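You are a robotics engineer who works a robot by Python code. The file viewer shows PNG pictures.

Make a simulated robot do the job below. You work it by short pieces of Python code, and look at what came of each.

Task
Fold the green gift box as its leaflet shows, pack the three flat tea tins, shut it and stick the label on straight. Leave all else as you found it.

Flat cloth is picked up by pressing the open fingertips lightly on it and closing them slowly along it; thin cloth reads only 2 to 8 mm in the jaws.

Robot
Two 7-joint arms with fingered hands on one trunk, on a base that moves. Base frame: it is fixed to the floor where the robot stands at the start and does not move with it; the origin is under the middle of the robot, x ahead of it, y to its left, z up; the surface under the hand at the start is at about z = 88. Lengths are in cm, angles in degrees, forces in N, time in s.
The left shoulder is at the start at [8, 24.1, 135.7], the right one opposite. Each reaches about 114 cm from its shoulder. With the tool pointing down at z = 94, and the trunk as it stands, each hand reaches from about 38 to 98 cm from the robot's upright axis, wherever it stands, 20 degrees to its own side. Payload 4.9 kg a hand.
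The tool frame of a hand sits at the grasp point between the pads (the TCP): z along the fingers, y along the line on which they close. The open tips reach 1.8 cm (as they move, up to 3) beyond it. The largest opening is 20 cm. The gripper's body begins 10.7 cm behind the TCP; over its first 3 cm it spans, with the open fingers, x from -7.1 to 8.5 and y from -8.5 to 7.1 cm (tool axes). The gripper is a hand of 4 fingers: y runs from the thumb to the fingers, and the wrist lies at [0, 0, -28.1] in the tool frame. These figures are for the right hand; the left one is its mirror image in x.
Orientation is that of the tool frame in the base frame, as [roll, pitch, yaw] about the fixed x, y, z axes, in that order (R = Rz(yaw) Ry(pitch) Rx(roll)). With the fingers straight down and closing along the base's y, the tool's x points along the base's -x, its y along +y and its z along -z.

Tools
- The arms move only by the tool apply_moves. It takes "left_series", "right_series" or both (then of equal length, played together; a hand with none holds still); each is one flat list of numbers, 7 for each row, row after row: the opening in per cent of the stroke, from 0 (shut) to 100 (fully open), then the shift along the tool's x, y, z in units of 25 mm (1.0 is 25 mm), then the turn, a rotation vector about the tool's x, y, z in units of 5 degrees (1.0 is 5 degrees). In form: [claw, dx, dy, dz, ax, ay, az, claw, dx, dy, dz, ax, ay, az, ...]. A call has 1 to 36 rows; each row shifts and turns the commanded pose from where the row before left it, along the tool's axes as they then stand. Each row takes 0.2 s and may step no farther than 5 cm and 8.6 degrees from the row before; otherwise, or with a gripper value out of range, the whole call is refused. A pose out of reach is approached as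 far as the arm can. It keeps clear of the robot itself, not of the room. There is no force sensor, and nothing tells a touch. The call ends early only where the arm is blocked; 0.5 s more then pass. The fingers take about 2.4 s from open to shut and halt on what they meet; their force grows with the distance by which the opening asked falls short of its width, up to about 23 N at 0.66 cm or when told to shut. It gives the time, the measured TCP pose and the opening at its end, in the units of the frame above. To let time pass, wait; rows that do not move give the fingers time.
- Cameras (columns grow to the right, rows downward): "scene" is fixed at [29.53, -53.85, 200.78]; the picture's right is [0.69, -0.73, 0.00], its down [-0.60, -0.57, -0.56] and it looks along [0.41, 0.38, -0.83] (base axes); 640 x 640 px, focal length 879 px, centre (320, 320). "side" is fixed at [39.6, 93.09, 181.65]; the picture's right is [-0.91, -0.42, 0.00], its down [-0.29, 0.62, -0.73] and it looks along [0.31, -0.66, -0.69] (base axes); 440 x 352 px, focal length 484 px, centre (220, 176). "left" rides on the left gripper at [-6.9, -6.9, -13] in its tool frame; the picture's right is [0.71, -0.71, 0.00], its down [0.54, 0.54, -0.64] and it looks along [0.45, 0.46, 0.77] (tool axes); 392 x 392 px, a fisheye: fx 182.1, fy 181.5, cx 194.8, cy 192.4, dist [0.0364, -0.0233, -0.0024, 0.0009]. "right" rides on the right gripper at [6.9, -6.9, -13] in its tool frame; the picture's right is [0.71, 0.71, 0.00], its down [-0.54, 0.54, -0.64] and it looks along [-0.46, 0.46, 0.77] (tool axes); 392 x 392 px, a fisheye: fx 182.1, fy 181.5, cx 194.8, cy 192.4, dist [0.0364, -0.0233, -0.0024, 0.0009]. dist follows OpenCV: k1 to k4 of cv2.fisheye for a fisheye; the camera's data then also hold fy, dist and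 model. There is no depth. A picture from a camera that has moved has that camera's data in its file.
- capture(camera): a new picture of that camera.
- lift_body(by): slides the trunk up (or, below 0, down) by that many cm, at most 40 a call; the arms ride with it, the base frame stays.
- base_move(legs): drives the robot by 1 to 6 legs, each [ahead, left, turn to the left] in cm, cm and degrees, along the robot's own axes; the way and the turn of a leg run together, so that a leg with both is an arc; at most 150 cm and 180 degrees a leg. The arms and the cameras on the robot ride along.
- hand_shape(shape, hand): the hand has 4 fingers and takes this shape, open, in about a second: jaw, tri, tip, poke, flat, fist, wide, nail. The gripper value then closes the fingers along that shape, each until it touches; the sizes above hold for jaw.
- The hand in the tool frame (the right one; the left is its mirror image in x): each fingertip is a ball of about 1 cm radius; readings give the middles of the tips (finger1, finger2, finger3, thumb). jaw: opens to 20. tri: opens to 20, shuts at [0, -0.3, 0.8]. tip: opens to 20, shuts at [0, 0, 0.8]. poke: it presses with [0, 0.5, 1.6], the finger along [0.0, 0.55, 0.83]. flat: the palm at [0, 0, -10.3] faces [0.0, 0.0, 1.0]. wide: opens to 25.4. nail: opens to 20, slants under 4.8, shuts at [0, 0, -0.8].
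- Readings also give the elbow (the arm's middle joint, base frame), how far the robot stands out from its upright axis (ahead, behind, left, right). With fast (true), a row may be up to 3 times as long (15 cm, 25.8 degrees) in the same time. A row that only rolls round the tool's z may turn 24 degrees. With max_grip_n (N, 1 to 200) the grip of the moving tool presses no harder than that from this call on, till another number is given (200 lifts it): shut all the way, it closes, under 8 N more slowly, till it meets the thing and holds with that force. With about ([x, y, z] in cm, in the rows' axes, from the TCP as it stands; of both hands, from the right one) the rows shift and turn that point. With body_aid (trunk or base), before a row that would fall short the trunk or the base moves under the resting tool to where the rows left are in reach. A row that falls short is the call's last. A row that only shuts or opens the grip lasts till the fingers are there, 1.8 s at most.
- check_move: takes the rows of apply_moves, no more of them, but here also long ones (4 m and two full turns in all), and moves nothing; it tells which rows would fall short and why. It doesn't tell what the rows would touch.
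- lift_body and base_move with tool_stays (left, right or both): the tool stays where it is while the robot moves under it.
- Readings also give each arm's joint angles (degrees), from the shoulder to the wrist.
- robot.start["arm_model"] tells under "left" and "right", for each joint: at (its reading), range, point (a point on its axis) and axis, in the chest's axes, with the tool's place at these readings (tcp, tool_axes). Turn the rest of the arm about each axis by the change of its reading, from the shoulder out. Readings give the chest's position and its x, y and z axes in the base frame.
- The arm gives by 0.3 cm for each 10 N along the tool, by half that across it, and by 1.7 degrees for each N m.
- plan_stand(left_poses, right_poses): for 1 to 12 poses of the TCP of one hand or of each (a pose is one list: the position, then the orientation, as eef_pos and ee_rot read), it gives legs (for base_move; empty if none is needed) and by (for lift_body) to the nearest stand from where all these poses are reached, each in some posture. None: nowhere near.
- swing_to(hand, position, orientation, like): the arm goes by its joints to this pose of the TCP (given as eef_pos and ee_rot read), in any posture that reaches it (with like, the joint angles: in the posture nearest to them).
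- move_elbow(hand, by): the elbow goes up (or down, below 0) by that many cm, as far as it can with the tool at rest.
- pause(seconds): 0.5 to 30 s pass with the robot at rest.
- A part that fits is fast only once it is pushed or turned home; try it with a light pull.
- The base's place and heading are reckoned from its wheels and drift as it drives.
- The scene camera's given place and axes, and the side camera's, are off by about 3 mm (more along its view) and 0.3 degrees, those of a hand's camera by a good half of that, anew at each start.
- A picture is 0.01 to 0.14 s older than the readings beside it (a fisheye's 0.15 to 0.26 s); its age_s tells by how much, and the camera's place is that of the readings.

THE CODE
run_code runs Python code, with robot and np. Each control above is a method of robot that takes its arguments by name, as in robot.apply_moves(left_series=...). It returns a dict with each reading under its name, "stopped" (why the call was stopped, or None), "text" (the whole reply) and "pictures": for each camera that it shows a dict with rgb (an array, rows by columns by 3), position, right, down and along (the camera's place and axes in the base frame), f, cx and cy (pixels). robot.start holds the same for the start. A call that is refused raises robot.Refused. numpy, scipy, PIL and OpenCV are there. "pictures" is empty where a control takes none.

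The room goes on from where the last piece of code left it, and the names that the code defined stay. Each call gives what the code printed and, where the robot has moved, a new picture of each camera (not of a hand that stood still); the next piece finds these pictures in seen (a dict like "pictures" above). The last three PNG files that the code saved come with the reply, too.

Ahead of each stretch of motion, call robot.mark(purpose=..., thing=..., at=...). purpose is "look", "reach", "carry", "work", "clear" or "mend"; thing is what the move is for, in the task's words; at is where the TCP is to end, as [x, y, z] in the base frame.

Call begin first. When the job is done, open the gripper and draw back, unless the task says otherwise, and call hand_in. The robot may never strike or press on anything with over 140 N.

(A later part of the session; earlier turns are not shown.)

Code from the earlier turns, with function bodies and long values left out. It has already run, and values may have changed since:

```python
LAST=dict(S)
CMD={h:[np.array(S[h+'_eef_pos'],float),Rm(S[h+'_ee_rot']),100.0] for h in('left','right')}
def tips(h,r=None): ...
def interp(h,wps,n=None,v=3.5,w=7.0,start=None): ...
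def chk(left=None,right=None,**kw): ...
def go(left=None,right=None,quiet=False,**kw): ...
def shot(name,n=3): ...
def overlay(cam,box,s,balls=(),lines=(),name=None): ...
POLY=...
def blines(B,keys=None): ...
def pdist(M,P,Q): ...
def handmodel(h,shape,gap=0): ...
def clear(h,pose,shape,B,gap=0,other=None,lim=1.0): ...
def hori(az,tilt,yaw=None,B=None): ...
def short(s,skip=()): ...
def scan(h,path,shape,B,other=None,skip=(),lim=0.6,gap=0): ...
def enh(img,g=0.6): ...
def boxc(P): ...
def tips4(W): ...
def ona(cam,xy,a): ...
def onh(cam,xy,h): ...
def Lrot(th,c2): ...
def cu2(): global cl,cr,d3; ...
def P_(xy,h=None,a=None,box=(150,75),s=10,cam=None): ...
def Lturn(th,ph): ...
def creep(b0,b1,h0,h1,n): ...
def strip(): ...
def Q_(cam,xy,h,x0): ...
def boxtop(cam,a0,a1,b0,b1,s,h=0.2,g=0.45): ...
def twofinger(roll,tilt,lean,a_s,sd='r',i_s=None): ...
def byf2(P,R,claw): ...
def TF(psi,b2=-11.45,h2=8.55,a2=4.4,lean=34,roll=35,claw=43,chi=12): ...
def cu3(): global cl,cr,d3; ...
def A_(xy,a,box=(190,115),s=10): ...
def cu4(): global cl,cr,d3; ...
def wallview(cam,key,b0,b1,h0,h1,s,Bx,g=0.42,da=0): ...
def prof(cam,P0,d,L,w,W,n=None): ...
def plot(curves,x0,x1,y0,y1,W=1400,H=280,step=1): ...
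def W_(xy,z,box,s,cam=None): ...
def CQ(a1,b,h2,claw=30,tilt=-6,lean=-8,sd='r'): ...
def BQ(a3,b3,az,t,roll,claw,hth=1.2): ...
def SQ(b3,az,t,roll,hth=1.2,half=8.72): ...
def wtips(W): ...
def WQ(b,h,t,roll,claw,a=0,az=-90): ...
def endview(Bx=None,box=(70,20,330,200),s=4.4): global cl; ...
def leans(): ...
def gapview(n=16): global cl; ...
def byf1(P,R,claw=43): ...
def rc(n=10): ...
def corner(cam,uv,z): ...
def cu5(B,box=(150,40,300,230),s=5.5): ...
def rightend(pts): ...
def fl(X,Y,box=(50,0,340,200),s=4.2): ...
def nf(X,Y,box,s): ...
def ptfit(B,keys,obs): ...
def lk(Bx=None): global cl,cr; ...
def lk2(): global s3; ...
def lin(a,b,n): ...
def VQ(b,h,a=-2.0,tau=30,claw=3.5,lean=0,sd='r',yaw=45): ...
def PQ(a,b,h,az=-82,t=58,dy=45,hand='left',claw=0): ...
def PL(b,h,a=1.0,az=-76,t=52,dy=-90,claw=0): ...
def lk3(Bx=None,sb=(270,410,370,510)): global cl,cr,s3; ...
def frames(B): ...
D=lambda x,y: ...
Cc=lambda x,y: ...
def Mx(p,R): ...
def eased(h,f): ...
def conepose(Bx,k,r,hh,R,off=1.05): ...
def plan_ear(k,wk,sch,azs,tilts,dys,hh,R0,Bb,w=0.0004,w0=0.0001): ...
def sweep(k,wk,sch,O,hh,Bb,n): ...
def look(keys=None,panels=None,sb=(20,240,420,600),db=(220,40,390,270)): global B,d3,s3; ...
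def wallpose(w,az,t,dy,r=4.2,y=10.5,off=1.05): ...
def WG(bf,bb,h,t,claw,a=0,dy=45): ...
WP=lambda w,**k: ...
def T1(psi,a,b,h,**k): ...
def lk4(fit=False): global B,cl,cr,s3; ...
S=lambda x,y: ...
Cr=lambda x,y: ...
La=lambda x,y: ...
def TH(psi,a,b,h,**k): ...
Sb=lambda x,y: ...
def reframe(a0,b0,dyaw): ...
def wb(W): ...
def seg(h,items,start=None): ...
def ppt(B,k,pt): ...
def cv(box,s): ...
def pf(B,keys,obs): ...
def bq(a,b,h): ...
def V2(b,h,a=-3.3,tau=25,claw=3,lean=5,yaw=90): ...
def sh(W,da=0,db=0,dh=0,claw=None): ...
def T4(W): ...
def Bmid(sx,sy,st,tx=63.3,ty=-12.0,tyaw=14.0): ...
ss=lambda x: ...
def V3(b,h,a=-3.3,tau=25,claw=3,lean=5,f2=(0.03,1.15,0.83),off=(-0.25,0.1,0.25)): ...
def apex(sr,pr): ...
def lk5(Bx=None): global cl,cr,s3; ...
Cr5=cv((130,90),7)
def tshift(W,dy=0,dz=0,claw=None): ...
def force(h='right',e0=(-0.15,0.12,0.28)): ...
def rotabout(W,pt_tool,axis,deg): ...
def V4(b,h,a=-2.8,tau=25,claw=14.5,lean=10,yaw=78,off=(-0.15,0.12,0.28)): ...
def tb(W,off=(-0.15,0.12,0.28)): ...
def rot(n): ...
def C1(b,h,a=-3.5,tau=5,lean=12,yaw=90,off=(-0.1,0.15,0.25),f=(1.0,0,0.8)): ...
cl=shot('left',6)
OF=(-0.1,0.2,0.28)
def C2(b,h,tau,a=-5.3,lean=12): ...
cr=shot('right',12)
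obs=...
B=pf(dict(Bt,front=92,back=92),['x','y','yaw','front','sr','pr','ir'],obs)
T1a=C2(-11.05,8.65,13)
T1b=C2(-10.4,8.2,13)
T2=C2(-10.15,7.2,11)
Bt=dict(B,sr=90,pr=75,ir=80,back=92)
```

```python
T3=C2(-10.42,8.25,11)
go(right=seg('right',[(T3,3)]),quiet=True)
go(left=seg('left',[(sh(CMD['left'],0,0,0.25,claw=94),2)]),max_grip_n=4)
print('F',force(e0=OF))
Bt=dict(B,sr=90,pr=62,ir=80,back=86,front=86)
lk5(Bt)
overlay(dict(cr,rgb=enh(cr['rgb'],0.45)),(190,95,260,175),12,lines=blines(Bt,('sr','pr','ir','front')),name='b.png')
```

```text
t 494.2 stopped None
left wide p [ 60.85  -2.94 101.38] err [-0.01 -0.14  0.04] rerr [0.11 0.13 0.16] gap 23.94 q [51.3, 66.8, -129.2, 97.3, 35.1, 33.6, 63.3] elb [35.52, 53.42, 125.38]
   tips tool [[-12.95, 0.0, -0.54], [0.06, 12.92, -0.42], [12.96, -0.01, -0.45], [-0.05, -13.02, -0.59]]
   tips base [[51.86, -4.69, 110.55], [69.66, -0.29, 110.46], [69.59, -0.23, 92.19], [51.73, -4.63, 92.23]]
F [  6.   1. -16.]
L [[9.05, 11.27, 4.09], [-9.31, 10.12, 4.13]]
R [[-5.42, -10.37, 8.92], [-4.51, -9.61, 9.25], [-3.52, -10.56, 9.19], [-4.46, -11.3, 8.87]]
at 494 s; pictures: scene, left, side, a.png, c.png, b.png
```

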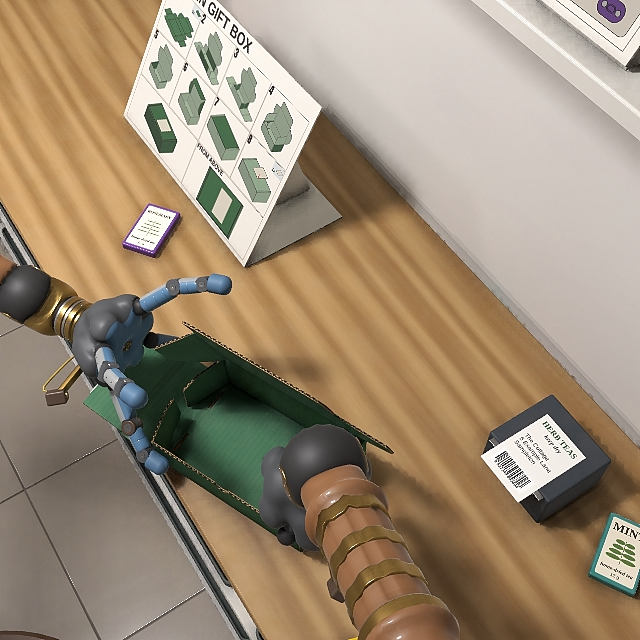

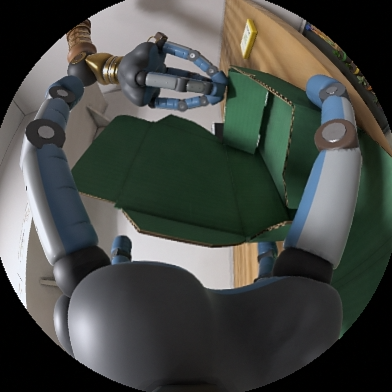

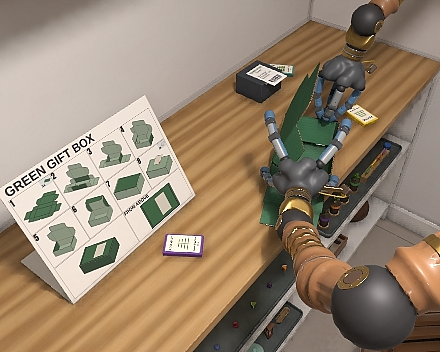

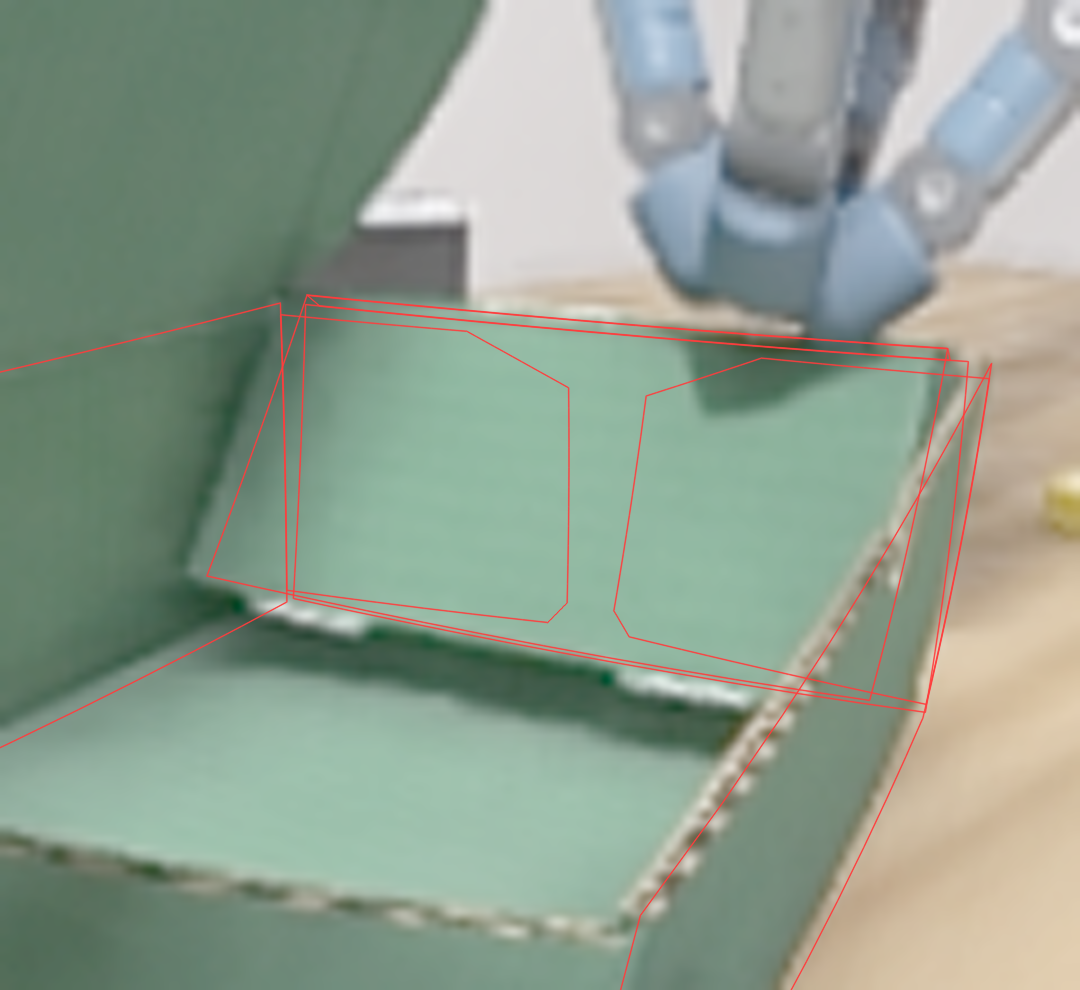

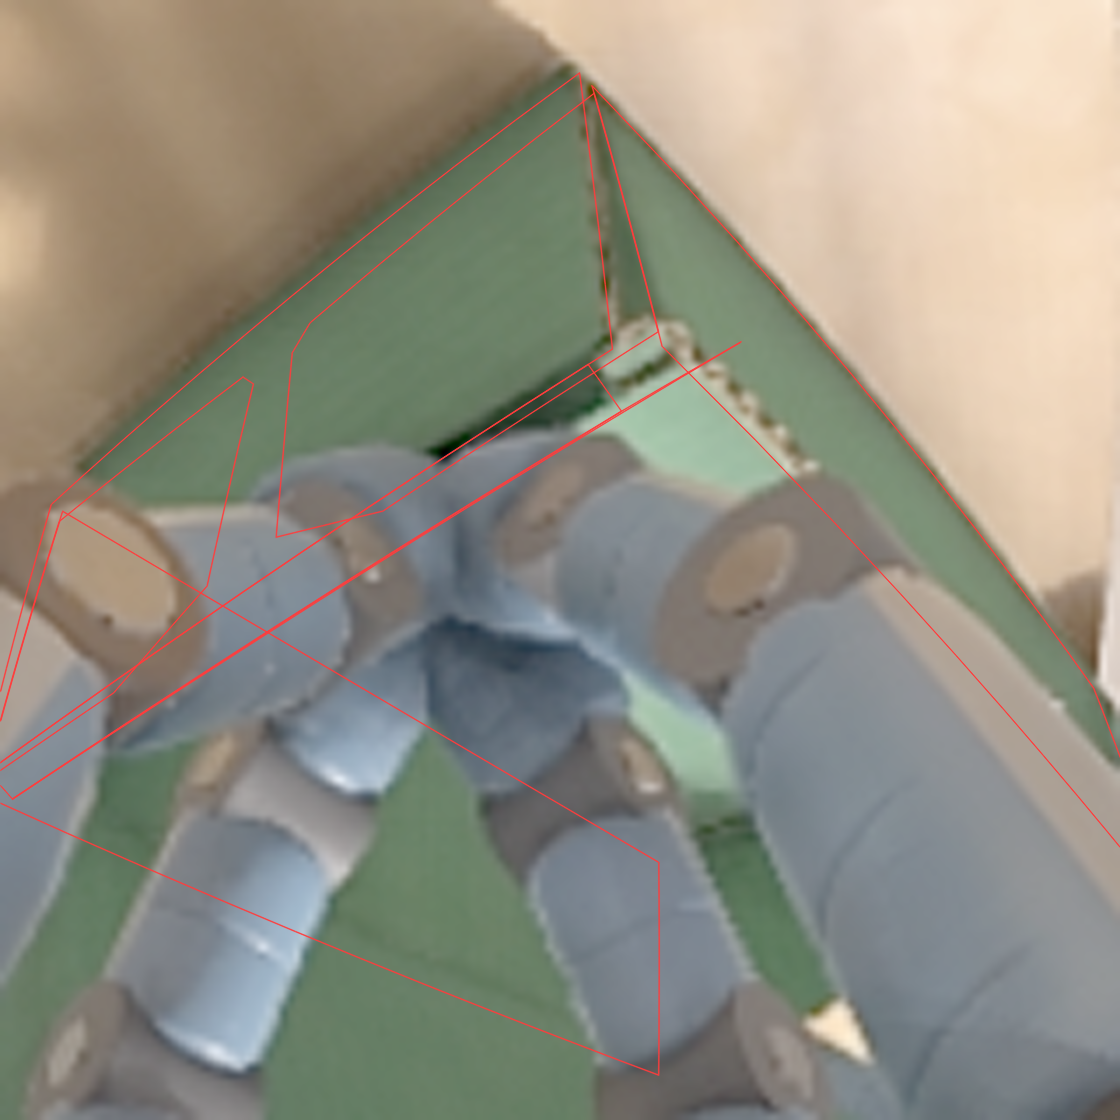

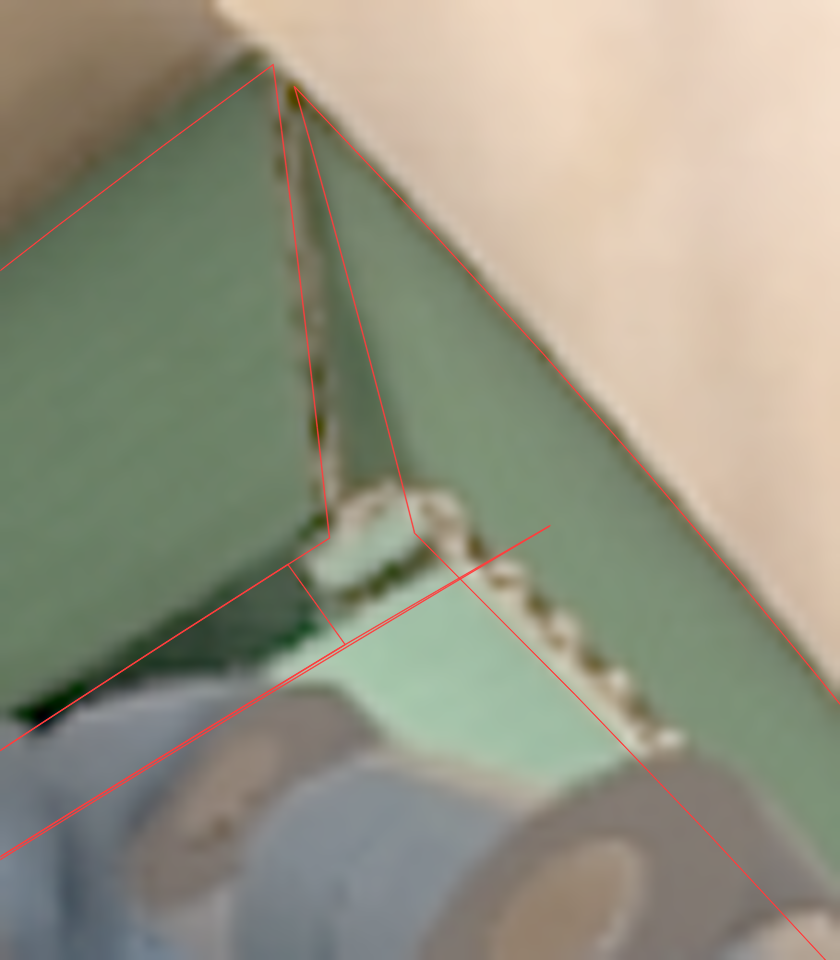

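```python
T4_=C2(-10.3,7.2,11)
go(right=seg('right',[(T4_,4),(T4_,1)]))
print('F',force(e0=OF))
Bt=dict(B,sr=90,pr=75,ir=80,back=86,front=86)
lk5(Bt)
overlay(dict(cr,rgb=enh(cr['rgb'],0.45)),(190,95,260,175),12,lines=blines(Bt,('sr','pr','ir','front')),name='b.png')
```

```text
t 495.4 stopped None
right jaw p [ 60.01 -24.24  97.64] err [-0.12  0.12  1.48] rerr [-0.08 -0.12  0.03] gap 0.0 q [58.7, 91.7, -120.2, 117.5, 73.3, -46.5, -37.9] elb [34.5, -60.87, 144.61]
   tips tool [[0.85, 0.22, 0.84], [-0.16, 0.99, 0.8], [-1.06, 0.02, 0.93], [0.0, -0.72, 0.8]]
   tips base [[59.29, -23.99, 96.7], [60.09, -23.08, 97.09], [61.18, -23.83, 96.97], [60.3, -24.75, 96.74]]
F [ -5.  -3. -42.]
L [[8.92, 11.34, 4.05], [-9.44, 10.2, 4.09]]
R [[-5.32, -10.28, 8.6], [-4.37, -9.53, 8.99], [-3.42, -10.46, 8.87], [-4.46, -11.21, 8.64]]
at 495 s; pictures: scene, side, a.png, c.png, b.png
```

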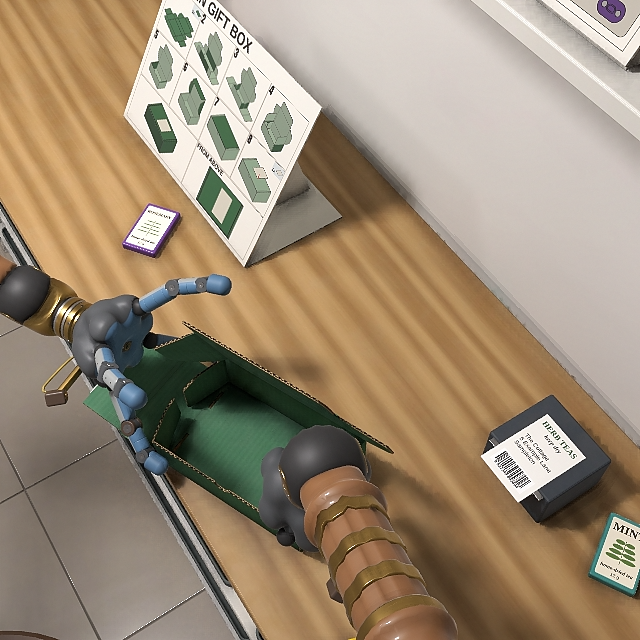

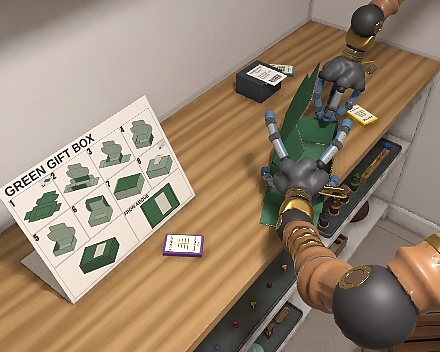

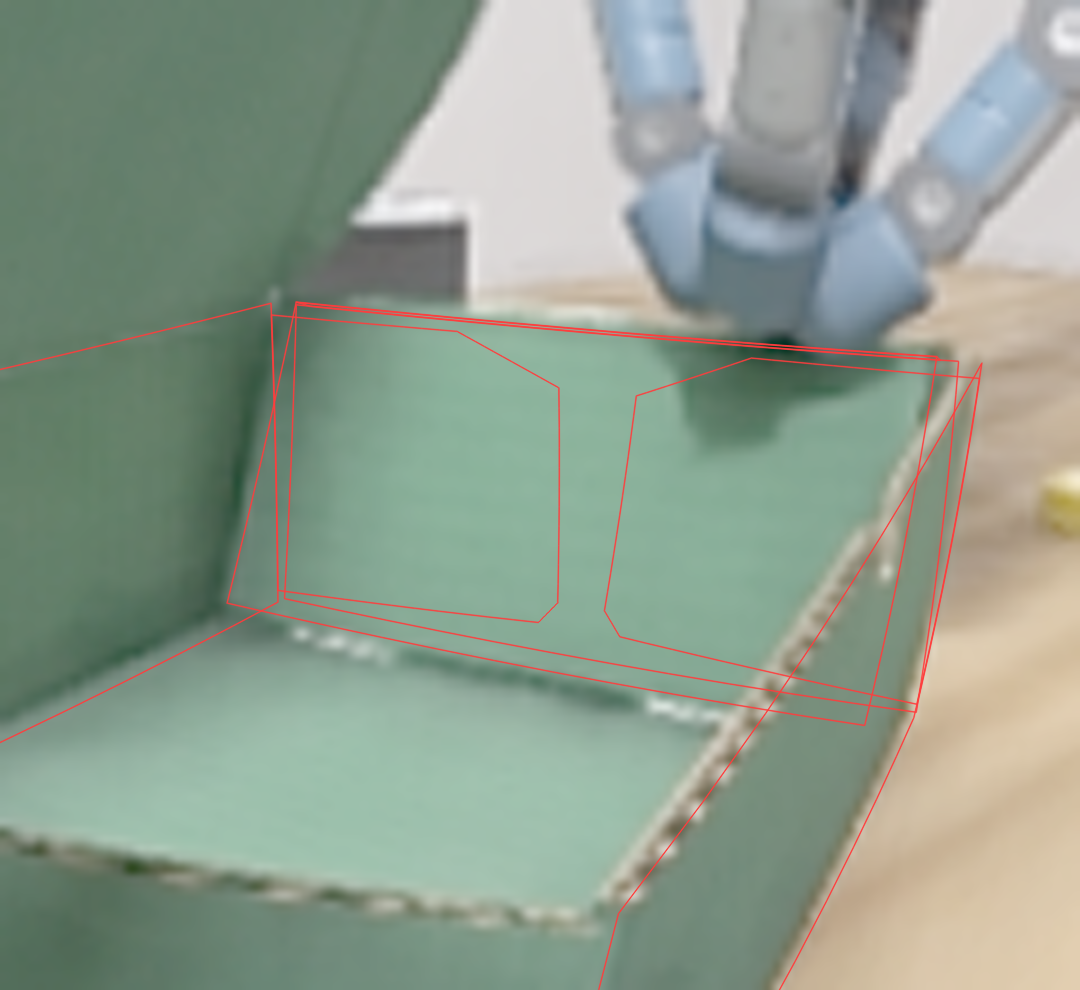

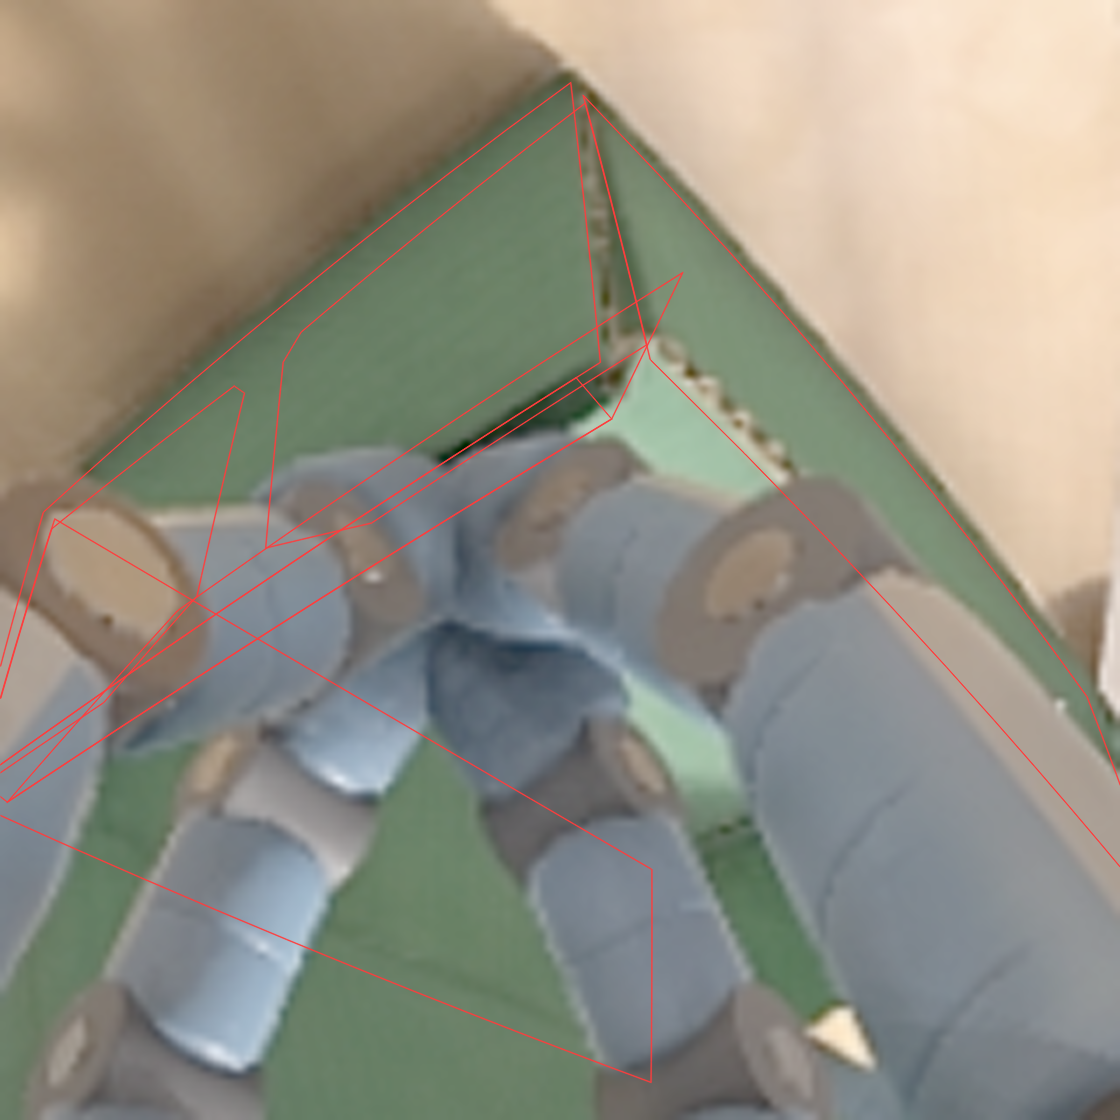

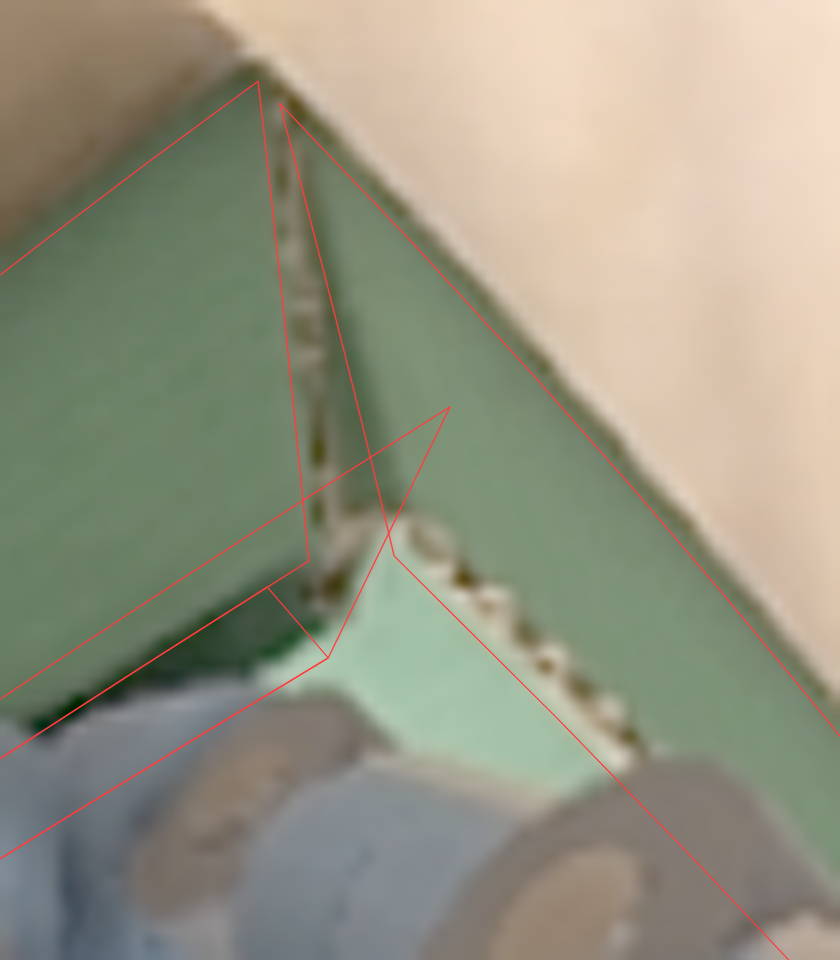

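```python
import inspect
Bn=dict(B,front=86,back=86,lid=20,sr=90,pr=82,ir=75)
lk5(Bn)
print(force('right'))
```

```text
L [[8.92, 11.34, 4.05], [-9.44, 10.2, 4.09]]
R [[-5.32, -10.28, 8.6], [-4.37, -9.53, 8.99], [-3.42, -10.46, 8.87], [-4.46, -11.21, 8.64]]
[-10.  -7. -43.]
at 495 s; pictures: a.png, c.png, b.png
```

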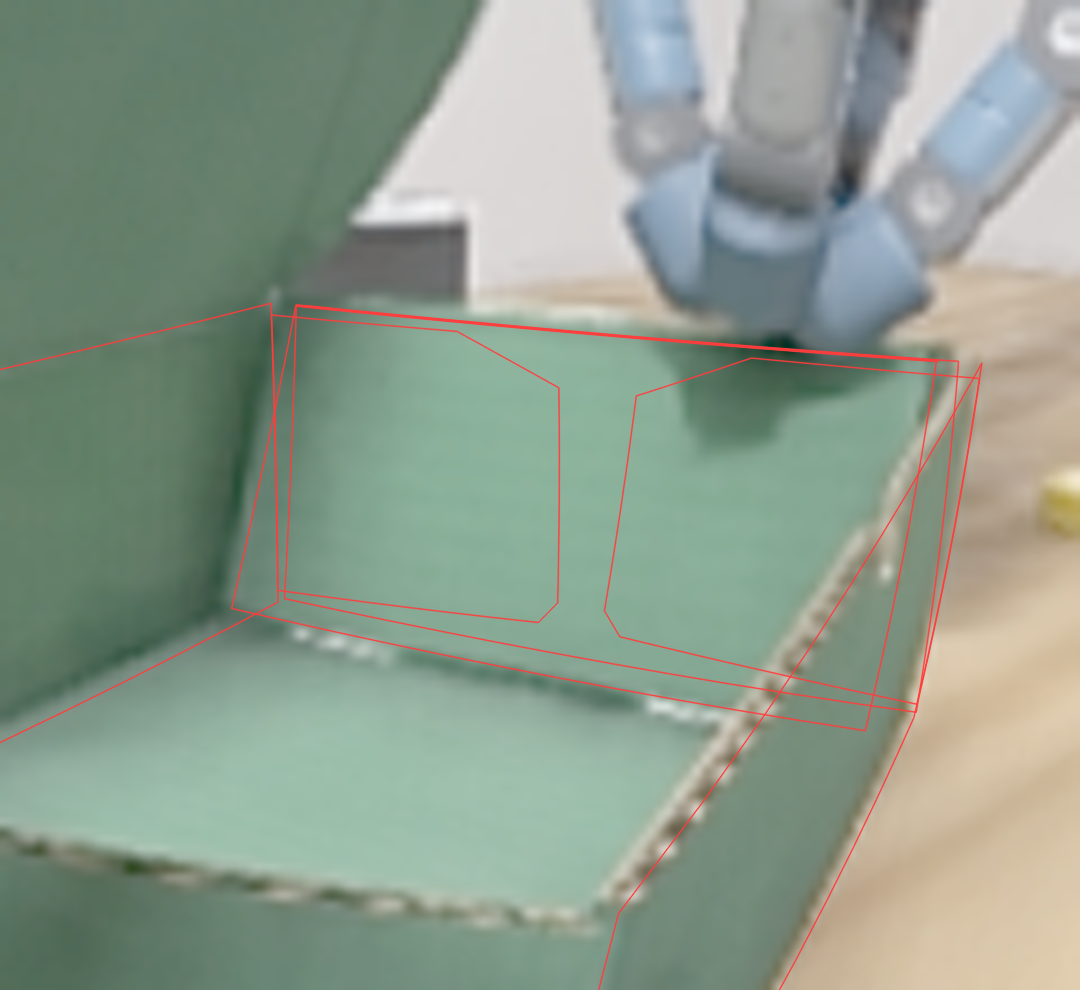

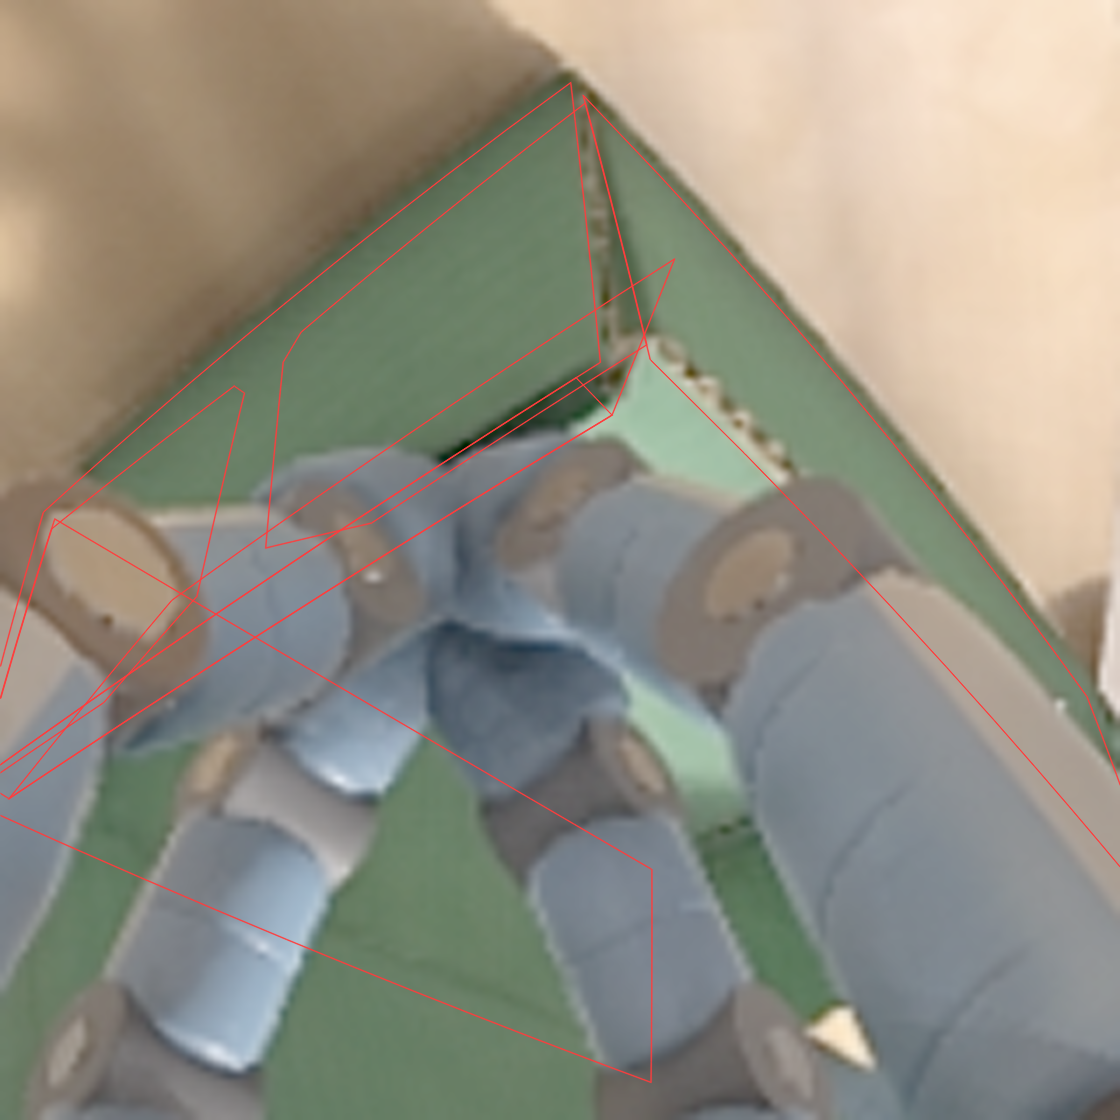

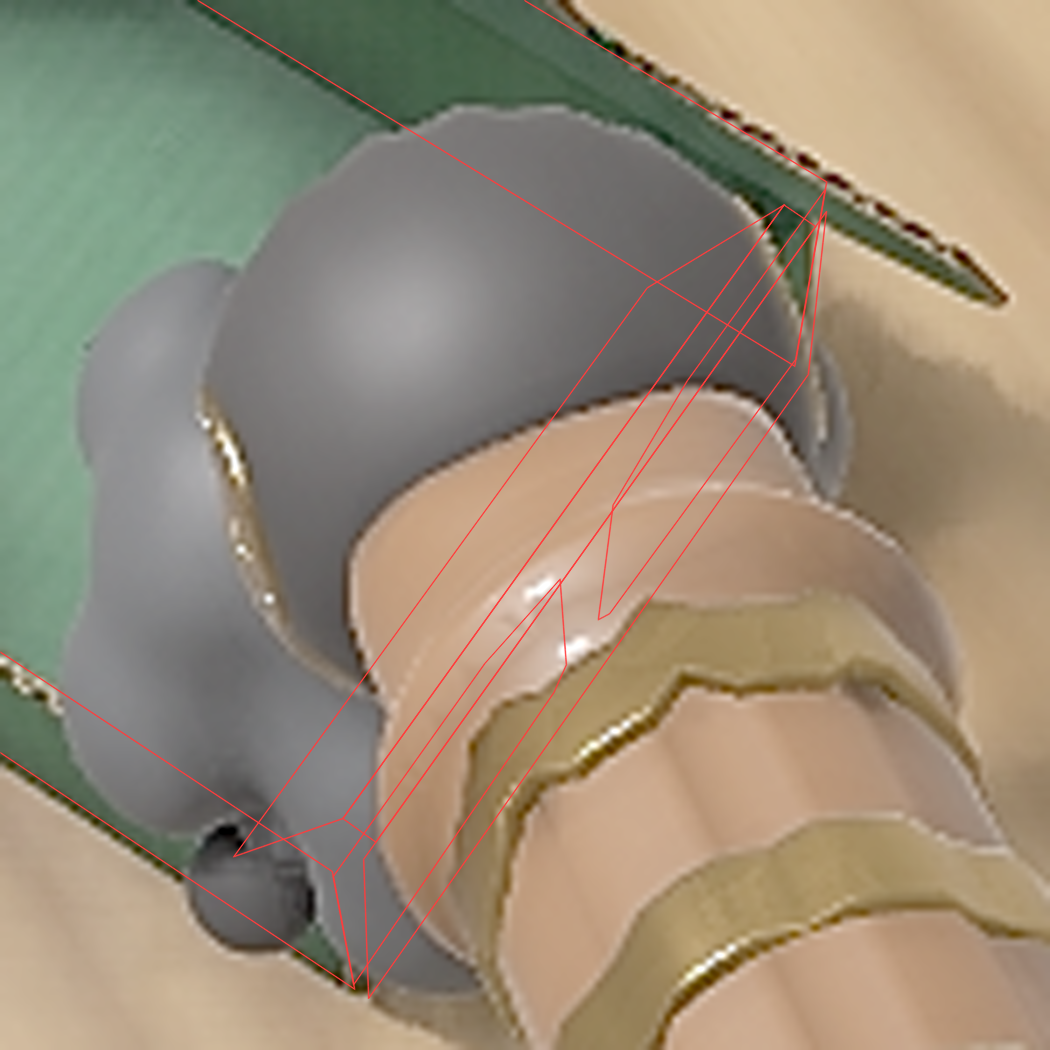

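```python
Bn=dict(B,front=86,back=86,lid=20,sr=90,pr=82,ir=75)
WR=[np.array(LAST['right_eef_pos']),CMD['right'][1],0]
L0=CMD['left']
print(boxc(L0[0]),L0[2])
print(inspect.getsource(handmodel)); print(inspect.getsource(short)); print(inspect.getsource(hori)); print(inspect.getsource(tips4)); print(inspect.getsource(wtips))
for b,h,a,az,t in [(-9.9,3.3,2.0,-72,54),(-9.9,3.3,1.0,-72,54),(-7,3.3,2.0,-72,54),(-3,5,0,-68,54),(0,9,-2,-65,58),(6,12,-5,-65,62),(12,14,-7,-70,70)]:
    W=PL(b,h,a,az,t)
    print((b,h,a,az,t),tb(W),'|',clear('left',W,'jaw',Bn,other=('right',WR,'jaw',0),lim=1.2))
```

```text
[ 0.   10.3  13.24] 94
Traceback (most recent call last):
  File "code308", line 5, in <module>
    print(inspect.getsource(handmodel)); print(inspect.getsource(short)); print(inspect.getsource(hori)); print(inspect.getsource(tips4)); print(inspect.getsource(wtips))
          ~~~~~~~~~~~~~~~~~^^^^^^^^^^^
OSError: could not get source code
at 495 s; pictures: none, as the robot has not moved
```

```python
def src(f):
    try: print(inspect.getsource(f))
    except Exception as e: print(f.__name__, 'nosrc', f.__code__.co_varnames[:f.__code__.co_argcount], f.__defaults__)
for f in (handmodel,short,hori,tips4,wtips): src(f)
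for b,h,a,az,t in [(-9.9,3.3,2.0,-72,54),(-9.9,3.3,1.0,-72,54),(-7,3.3,2.0,-72,54),(-3,5,0,-68,54),(0,9,-2,-65,58),(6,12,-5,-65,62),(12,14,-7,-70,70)]:
    W=PL(b,h,a,az,t)
    print((b,h,a,az,t),tb(W),'|',clear('left',W,'jaw',Bn,other=('right',WR,'jaw',0),lim=1.2))
```

```text
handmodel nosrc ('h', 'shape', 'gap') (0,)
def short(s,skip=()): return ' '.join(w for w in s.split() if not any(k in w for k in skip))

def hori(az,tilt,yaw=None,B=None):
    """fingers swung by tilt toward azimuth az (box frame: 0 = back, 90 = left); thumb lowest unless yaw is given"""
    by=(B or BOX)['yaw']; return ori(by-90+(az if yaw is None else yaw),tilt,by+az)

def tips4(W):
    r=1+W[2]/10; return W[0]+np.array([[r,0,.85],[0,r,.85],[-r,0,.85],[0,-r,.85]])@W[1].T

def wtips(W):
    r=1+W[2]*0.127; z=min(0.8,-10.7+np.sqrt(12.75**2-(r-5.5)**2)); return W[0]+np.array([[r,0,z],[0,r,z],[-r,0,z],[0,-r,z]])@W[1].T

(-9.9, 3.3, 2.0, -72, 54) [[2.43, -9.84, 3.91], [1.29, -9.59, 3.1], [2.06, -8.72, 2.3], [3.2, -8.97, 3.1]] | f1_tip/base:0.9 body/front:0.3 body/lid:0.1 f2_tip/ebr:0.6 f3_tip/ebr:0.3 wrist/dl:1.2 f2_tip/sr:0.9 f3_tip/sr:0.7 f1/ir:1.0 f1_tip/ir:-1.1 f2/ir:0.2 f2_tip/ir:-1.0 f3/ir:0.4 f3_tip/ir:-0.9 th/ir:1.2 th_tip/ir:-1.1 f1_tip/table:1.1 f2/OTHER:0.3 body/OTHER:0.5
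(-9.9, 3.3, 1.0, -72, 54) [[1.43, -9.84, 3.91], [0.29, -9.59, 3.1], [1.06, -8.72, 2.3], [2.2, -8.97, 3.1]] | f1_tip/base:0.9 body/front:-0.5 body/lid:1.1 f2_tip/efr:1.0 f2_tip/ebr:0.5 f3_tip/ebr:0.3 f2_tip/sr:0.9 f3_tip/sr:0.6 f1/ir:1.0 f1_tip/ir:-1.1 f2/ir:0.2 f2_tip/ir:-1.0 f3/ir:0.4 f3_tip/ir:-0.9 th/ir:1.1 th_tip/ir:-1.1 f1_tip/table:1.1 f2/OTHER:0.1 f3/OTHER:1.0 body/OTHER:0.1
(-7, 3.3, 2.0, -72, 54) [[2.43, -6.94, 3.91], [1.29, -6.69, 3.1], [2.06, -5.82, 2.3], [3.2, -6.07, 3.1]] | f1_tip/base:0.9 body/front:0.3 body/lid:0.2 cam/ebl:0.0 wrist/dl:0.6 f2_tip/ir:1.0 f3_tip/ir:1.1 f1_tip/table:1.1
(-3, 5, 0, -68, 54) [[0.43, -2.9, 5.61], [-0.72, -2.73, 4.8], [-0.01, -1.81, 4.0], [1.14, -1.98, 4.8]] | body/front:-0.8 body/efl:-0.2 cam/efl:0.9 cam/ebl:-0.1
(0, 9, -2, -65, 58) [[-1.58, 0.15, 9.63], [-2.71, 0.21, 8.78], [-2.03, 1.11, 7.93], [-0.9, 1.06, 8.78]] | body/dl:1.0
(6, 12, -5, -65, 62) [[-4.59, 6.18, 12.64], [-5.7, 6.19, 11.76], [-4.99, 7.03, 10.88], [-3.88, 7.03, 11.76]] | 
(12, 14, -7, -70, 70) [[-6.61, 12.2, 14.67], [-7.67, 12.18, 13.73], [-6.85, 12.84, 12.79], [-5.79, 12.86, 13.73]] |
at 495 s; pictures: none, as the robot has not moved
```

```python
def mincl(h,pose,shape,B,other=None,skip=(),gap=0):
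    H,N=handmodel(h,shape,gap); Q=pose[0]+H[:,:3]@pose[1].T; F=frames(B); out={}
    for k in POLY:
        if k in skip: continue
        d=pdist(F[k],POLY[k],Q)-H[:,3]
        m=np.array([not n.endswith('_tip') for n in N]) if k in('base','ir','sr','pr','efr','ebr') else np.ones(len(N),bool)
        out[k]=d[m].min()
    if other:
        oh,op,osh,og=other; H2,_=handmodel(oh,osh,og); Q2=op[0]+H2[:,:3]@op[1].T
        out['OTHER']=((np.linalg.norm(Q[:,None]-Q2[None],axis=2)-H2[:,3]).min(1)-H[:,3]).min()
    return out
res=[]
for a in (0,1,2,2.5):
  for az in (-80,-75,-70,-65):
    for t in (46,50,54):
      for h in (3.3,4.0):
        for dy in (-90,-45,-135):
          m=9;k_=None
          for b in (-7.0,-9.9):
            W=PL(b,h,a,az,t,dy); o=mincl('left',W,'jaw',Bn,('right',WR,'jaw',0),skip=('ir','base','sr','pr','efr','ebr'))
            k=min(o,key=o.get)
            if o[k]<m: m=o[k];k_=k
          res.append((round(m,2),k_,a,az,t,h,dy))
res.sort(reverse=True)
for r in res[:25]: print(r)
```

```text
(np.float64(0.68), 'front', 0, -75, 46, 3.3, -90)
(np.float64(0.61), 'lid', 0, -75, 46, 4.0, -90)
(np.float64(0.6), 'OTHER', 1, -70, 46, 3.3, -90)
(np.float64(0.49), 'front', 0, -75, 50, 4.0, -90)
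(np.float64(0.44), 'front', 1, -70, 50, 4.0, -90)
(np.float64(0.43), 'lid', 1, -70, 46, 4.0, -90)
(np.float64(0.43), 'front', 2, -65, 50, 4.0, -90)
(np.float64(0.41), 'front', 2, -70, 50, 4.0, -45)
(np.float64(0.39), 'front', 1, -75, 50, 4.0, -45)
(np.float64(0.35), 'front', 2.5, -65, 50, 3.3, -90)
(np.float64(0.32), 'OTHER', 1, -75, 46, 3.3, -45)
(np.float64(0.31), 'front', 2.5, -70, 54, 4.0, -45)
(np.float64(0.29), 'lid', 2, -70, 46, 3.3, -45)
(np.float64(0.26), 'lid', 2.5, -65, 50, 4.0, -90)
(np.float64(0.24), 'dl', 0, -80, 50, 3.3, -90)
(np.float64(0.22), 'lid', 2.5, -70, 50, 3.3, -45)
(np.float64(0.22), 'OTHER', 0, -70, 46, 4.0, -90)
(np.float64(0.2), 'lid', 1, -75, 50, 3.3, -90)
(np.float64(0.2), 'ebl', 1, -75, 54, 4.0, -90)
(np.float64(0.2), 'OTHER', 0, -80, 50, 4.0, -45)
(np.float64(0.19), 'lid', 1, -75, 46, 4.0, -45)
(np.float64(0.15), 'ebl', 2, -70, 54, 4.0, -90)
(np.float64(0.11), 'front', 2.5, -65, 54, 4.0, -90)
(np.float64(0.1), 'lid', 2, -70, 46, 4.0, -45)
(np.float64(0.09), 'front', 2.5, -65, 50, 4.0, -45)
at 495 s; pictures: none, as the robot has not moved
```

```python
for args in [(1.5,-72,50,3.8),(1.0,-73,48,3.6),(1.0,-74,49,3.6)]:
    a,az,t,h=args
    for b in (-6.5,-9.9):
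        W=PL(b,h,a,az,t); o=mincl('left',W,'jaw',Bn,('right',WR,'jaw',0),skip=('ir','base','sr','pr','efr','ebr'))
        print(args,b,{k:round(v,2) for k,v in o.items() if v<1.5})
print([boxc(p).round(1) for p in tips('left')])
try:
    H,N=handmodel('left','wide',25); print(len(H),set(N))
except Exception as e: print('err',e)
print(POLY['dl'],[boxc(p).round(1) for p in blines(Bn,['dl'])[0]])
print([boxc(p).round(1) for p in blines(Bn,['ebl'])[0]])
print([boxc(p).round(1) for p in blines(Bn,['efl'])[0]])
```

```text
(1.5, -72, 50, 3.8) -6.5 {'front': np.float64(0.85), 'lid': np.float64(0.15), 'ebl': np.float64(-0.11), 'dl': np.float64(1.17)}
(1.5, -72, 50, 3.8) -9.9 {'front': np.float64(0.89), 'lid': np.float64(0.09)}
(1.0, -73, 48, 3.6) -6.5 {'front': np.float64(0.88), 'lid': np.float64(0.33), 'ebl': np.float64(0.13), 'dl': np.float64(1.26)}
(1.0, -73, 48, 3.6) -9.9 {'front': np.float64(0.92), 'lid': np.float64(0.26), 'OTHER': np.float64(1.29)}
(1.0, -74, 49, 3.6) -6.5 {'front': np.float64(0.79), 'lid': np.float64(0.26), 'ebl': np.float64(-0.0), 'dl': np.float64(1.13)}
(1.0, -74, 49, 3.6) -9.9 {'front': np.float64(0.84), 'lid': np.float64(0.19)}
[array([-9.3, 10.1, 22.4]), array([ 9. , 11.3, 22.3]), array([ 8.9, 11.3,  4.1]), array([-9.4, 10.2,  4.1])]
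107 {'f3', 'f2', 'f1_tip', 'f1', 'th', 'wrist', 'f3_tip', 'body', 'th_tip', 'neck', 'cam', 'f2_tip'}
[(0, -14.55), (6.4, -12.05), (6.4, -6.9), (5.7, -5.2), (4.4, -3.3), (2.6, -1.4), (1.3, -0.45), (0, -0.25)] [array([ 4.3, 10.8, 21.3]), array([ 0.7, 15.4, 17.6]), array([ 2.2, 15.4, 12.7]), array([ 3.1, 14.9, 11.2]), array([ 4.5, 14. ,  9.6]), array([ 6.2, 12.6,  8.1]), array([ 7.3, 11.7,  7.5]), array([ 8.3, 10.8,  7.5]), array([ 4.3, 10.8, 21.3])]
[array([ 8.3, 11.5,  7. ]), array([ 3.7, 12.9,  7.1]), array([ 1.4, 13.6,  6.1]), array([ 1. , 13.6,  1.3]), array([ 1.4, 13.5,  0.8]), array([ 7.8, 11.5,  0.3]), array([ 8.3, 11.5,  7. ])]
[array([-7.6, 11.8,  0.3]), array([-1. , 13.3,  0.8]), array([-0.6, 13.4,  1.3]), array([-0.9, 13.4,  6.1]), array([-3.3, 12.9,  7.1]), array([-8. , 11.8,  7. ]), array([-7.6, 11.8,  0.3])]
at 495 s; pictures: none, as the robot has not moved
```

```python
res=[]
for a in (-1,0,1,2):
  for az in (-85,-80,-75,-70):
    for t in (44,48,52):
      for h in (3.6,):
        for dy in (90,45,0,-45):
          m=9;k_=None
          for b,hh in ((-7.0,h+0.6),(-9.9,h)):
            W=PL(b,hh,a,az,t,dy); o=mincl('left',W,'jaw',Bn,('right',WR,'jaw',0),skip=('ir','base','sr','pr','efr','ebr'))
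            k=min(o,key=o.get)
            if o[k]<m: m=o[k];k_=k
          res.append((round(float(m),2),k_,a,az,t,h,dy))
res.sort(reverse=True)
for dy in (90,45,0,-45):
    for r in [r for r in res if r[-1]==dy][:4]: print(r)
```

```text
(0.45, 'OTHER', -1, -80, 48, 3.6, 90)
(0.26, 'lid', 0, -80, 52, 3.6, 90)
(0.12, 'OTHER', 1, -75, 52, 3.6, 90)
(-0.02, 'lid', -1, -85, 48, 3.6, 90)
(0.38, 'OTHER', 1, -75, 48, 3.6, 45)
(0.3, 'lid', 2, -70, 48, 3.6, 45)
(0.04, 'OTHER', 0, -80, 48, 3.6, 45)
(0.01, 'front', 0, -80, 52, 3.6, 45)
(0.58, 'front', 1, -70, 48, 3.6, 0)
(0.58, 'front', 0, -75, 48, 3.6, 0)
(0.48, 'OTHER', -1, -80, 44, 3.6, 0)
(0.41, 'lid', 0, -75, 44, 3.6, 0)
(0.38, 'OTHER', 1, -75, 48, 3.6, -45)
(0.3, 'lid', 2, -70, 48, 3.6, -45)
(0.04, 'OTHER', 0, -80, 48, 3.6, -45)
(0.01, 'front', 0, -80, 52, 3.6, -45)
at 495 s; pictures: none, as the robot has not moved
```

```python
for dy in (0,-90,90):
    W=PL(-9.9,3.6,0.5,-74,47,dy); print(dy,boxc(W[0]+W[1]@np.array([-6.9,-6.9,-13])).round(1),{k:round(float(v),2) for k,v in mincl('left',W,'jaw',Bn,('right',WR,'jaw',0),skip=('ir','base','sr','pr','efr','ebr')).items() if v<2})
Wa=sh(L0,claw=100); Wb=sh(L0,db=9.5,dh=1.5,claw=100)
p1=seg('left',[(Wa,2)])+interp('left',[Wb],start=Wa,v=3.0)
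Wc=PL(15,17,-4,-78,72,20); Wd=PL(3,13,-2,-74,55,0); We=PL(-3.0,7.5,0.3,-74,48,0); Wf=PL(-6.0,4.3,0.5,-74,47,0)
print([boxc(w[0]).round(1) for w in (Wb,Wc,Wd,We,Wf)])
scan('left',p1,'wide',Bn,gap=25,lim=0.6,skip=('tip/front','tip/back'))
p2=interp('left',[Wc,Wd,We,Wf],start=[Wb[0],Wb[1],0],v=3.0)
print(len(p2)); scan('left',p2,'jaw',Bn,other=('right',WR,'jaw',0),lim=0.6)
chk(left=p1+p2)
```

```text
0 [-9.8  2.9  7.5] {'front': 0.32, 'lid': 0.49, 'OTHER': 1.05}
-90 [3.4 6.7 7.5] {'front': 0.95, 'lid': 0.49, 'OTHER': 1.05}
90 [-7.2 -6.1 17.6] {'front': 0.95, 'lid': 0.49, 'OTHER': -1.08}
[array([ 0. , 19.8, 14.7]), array([-3.9, 16. , 16.6]), array([-1.8,  4.1, 13. ]), array([ 0.5, -1.9,  7.6]), array([ 0.7, -4.9,  4.4])]
0 [ 60.9  -2.8 101.3] th/front:-0.3 th/efl:-0.3 th_tip/efl:-0.1 f3_tip/ebl:0.1
1 [ 60.9  -2.8 101.3] th/front:-0.3 th/efl:-0.3 th_tip/efl:-0.1 f3_tip/ebl:0.1
2 [ 60.7  -1.6 101.5] th_tip/efl:0.3
16
7 [ 57.4  -2.9 103.6] f3/dl:0.4
8 [ 58.5  -5.6 102.7] f3/dl:-0.6
9 [ 59.7  -8.1 101.6] f3/dl:-0.5
10 [ 60.7 -10.1 100.5] f3/dl:0.3 body/dl:-1.3
11 [ 61.8 -11.8  99. ] body/lid:0.5 body/tuck:0.5 body/dl:-1.7
12 [ 62.9 -13.4  97.2] body/lid:-0.0 body/tuck:0.1 body/dl:-0.9
13 [ 63.7 -15.1  95.3] body/lid:-0.1 body/dl:0.5
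14 [ 64.1 -16.8  93.5] body/lid:0.1
15 [ 64.3 -17.7  92.5] body/lid:0.4
every row is in reach
left fingertips at the last pose, as now bent (base frame): [[52.3, -23.1, 92.9], [67.8, -25.3, 102.3], [75.6, -11.6, 92.9], [60.0, -9.3, 83.5]]
at 495 s; pictures: scene, side
```

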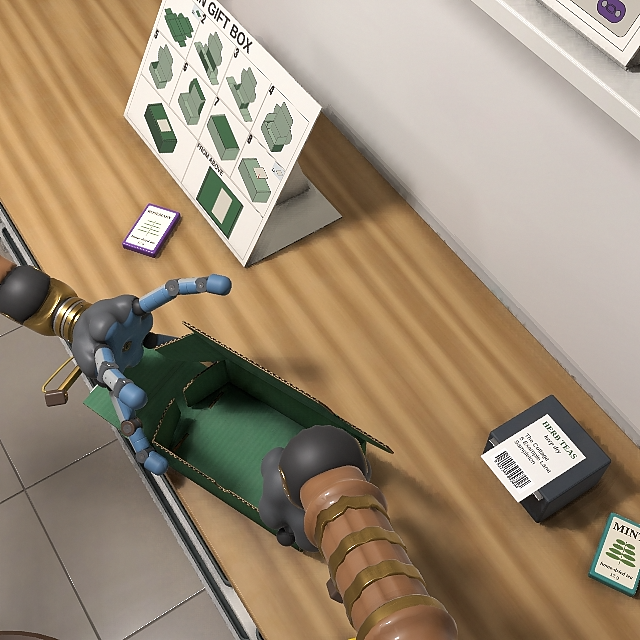

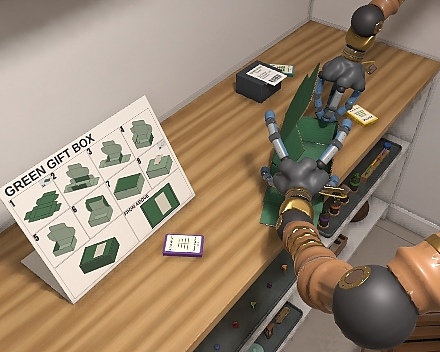

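```python
Wc=PL(14,17,-6.5,-74,72,0); Wd=PL(2,13,-5,-68,56,-70); We=PL(-4.2,8.3,-1.0,-71,49,-90); Wf=PL(-6.3,4.5,0.6,-74,47,-90)
p2=interp('left',[Wc,Wd,We,Wf],start=[Wb[0],Wb[1],0],v=3.0,w=7.5)
print(len(p2)); scan('left',p2,'jaw',Bn,other=('right',WR,'jaw',0),lim=0.6)
chk(left=p1+p2)
print(CMD['right'][0]-C2(-10.3,7.2,11)[0])
```

```text
25
22 [ 62.8 -16.5  95.9] cam/dl:0.6
23 [ 63.9 -17.5  93.9] body/lid:0.5
24 [ 64.4 -17.9  92.7] body/lid:0.2 cam/ebl:0.6
every row is in reach
left fingertips at the last pose, as now bent (base frame): [[60.2, -9.7, 83.6], [52.6, -23.3, 93.0], [68.1, -25.6, 102.5], [75.8, -11.8, 93.1]]
[0. 0. 0.]
at 495 s; pictures: scene, side
```

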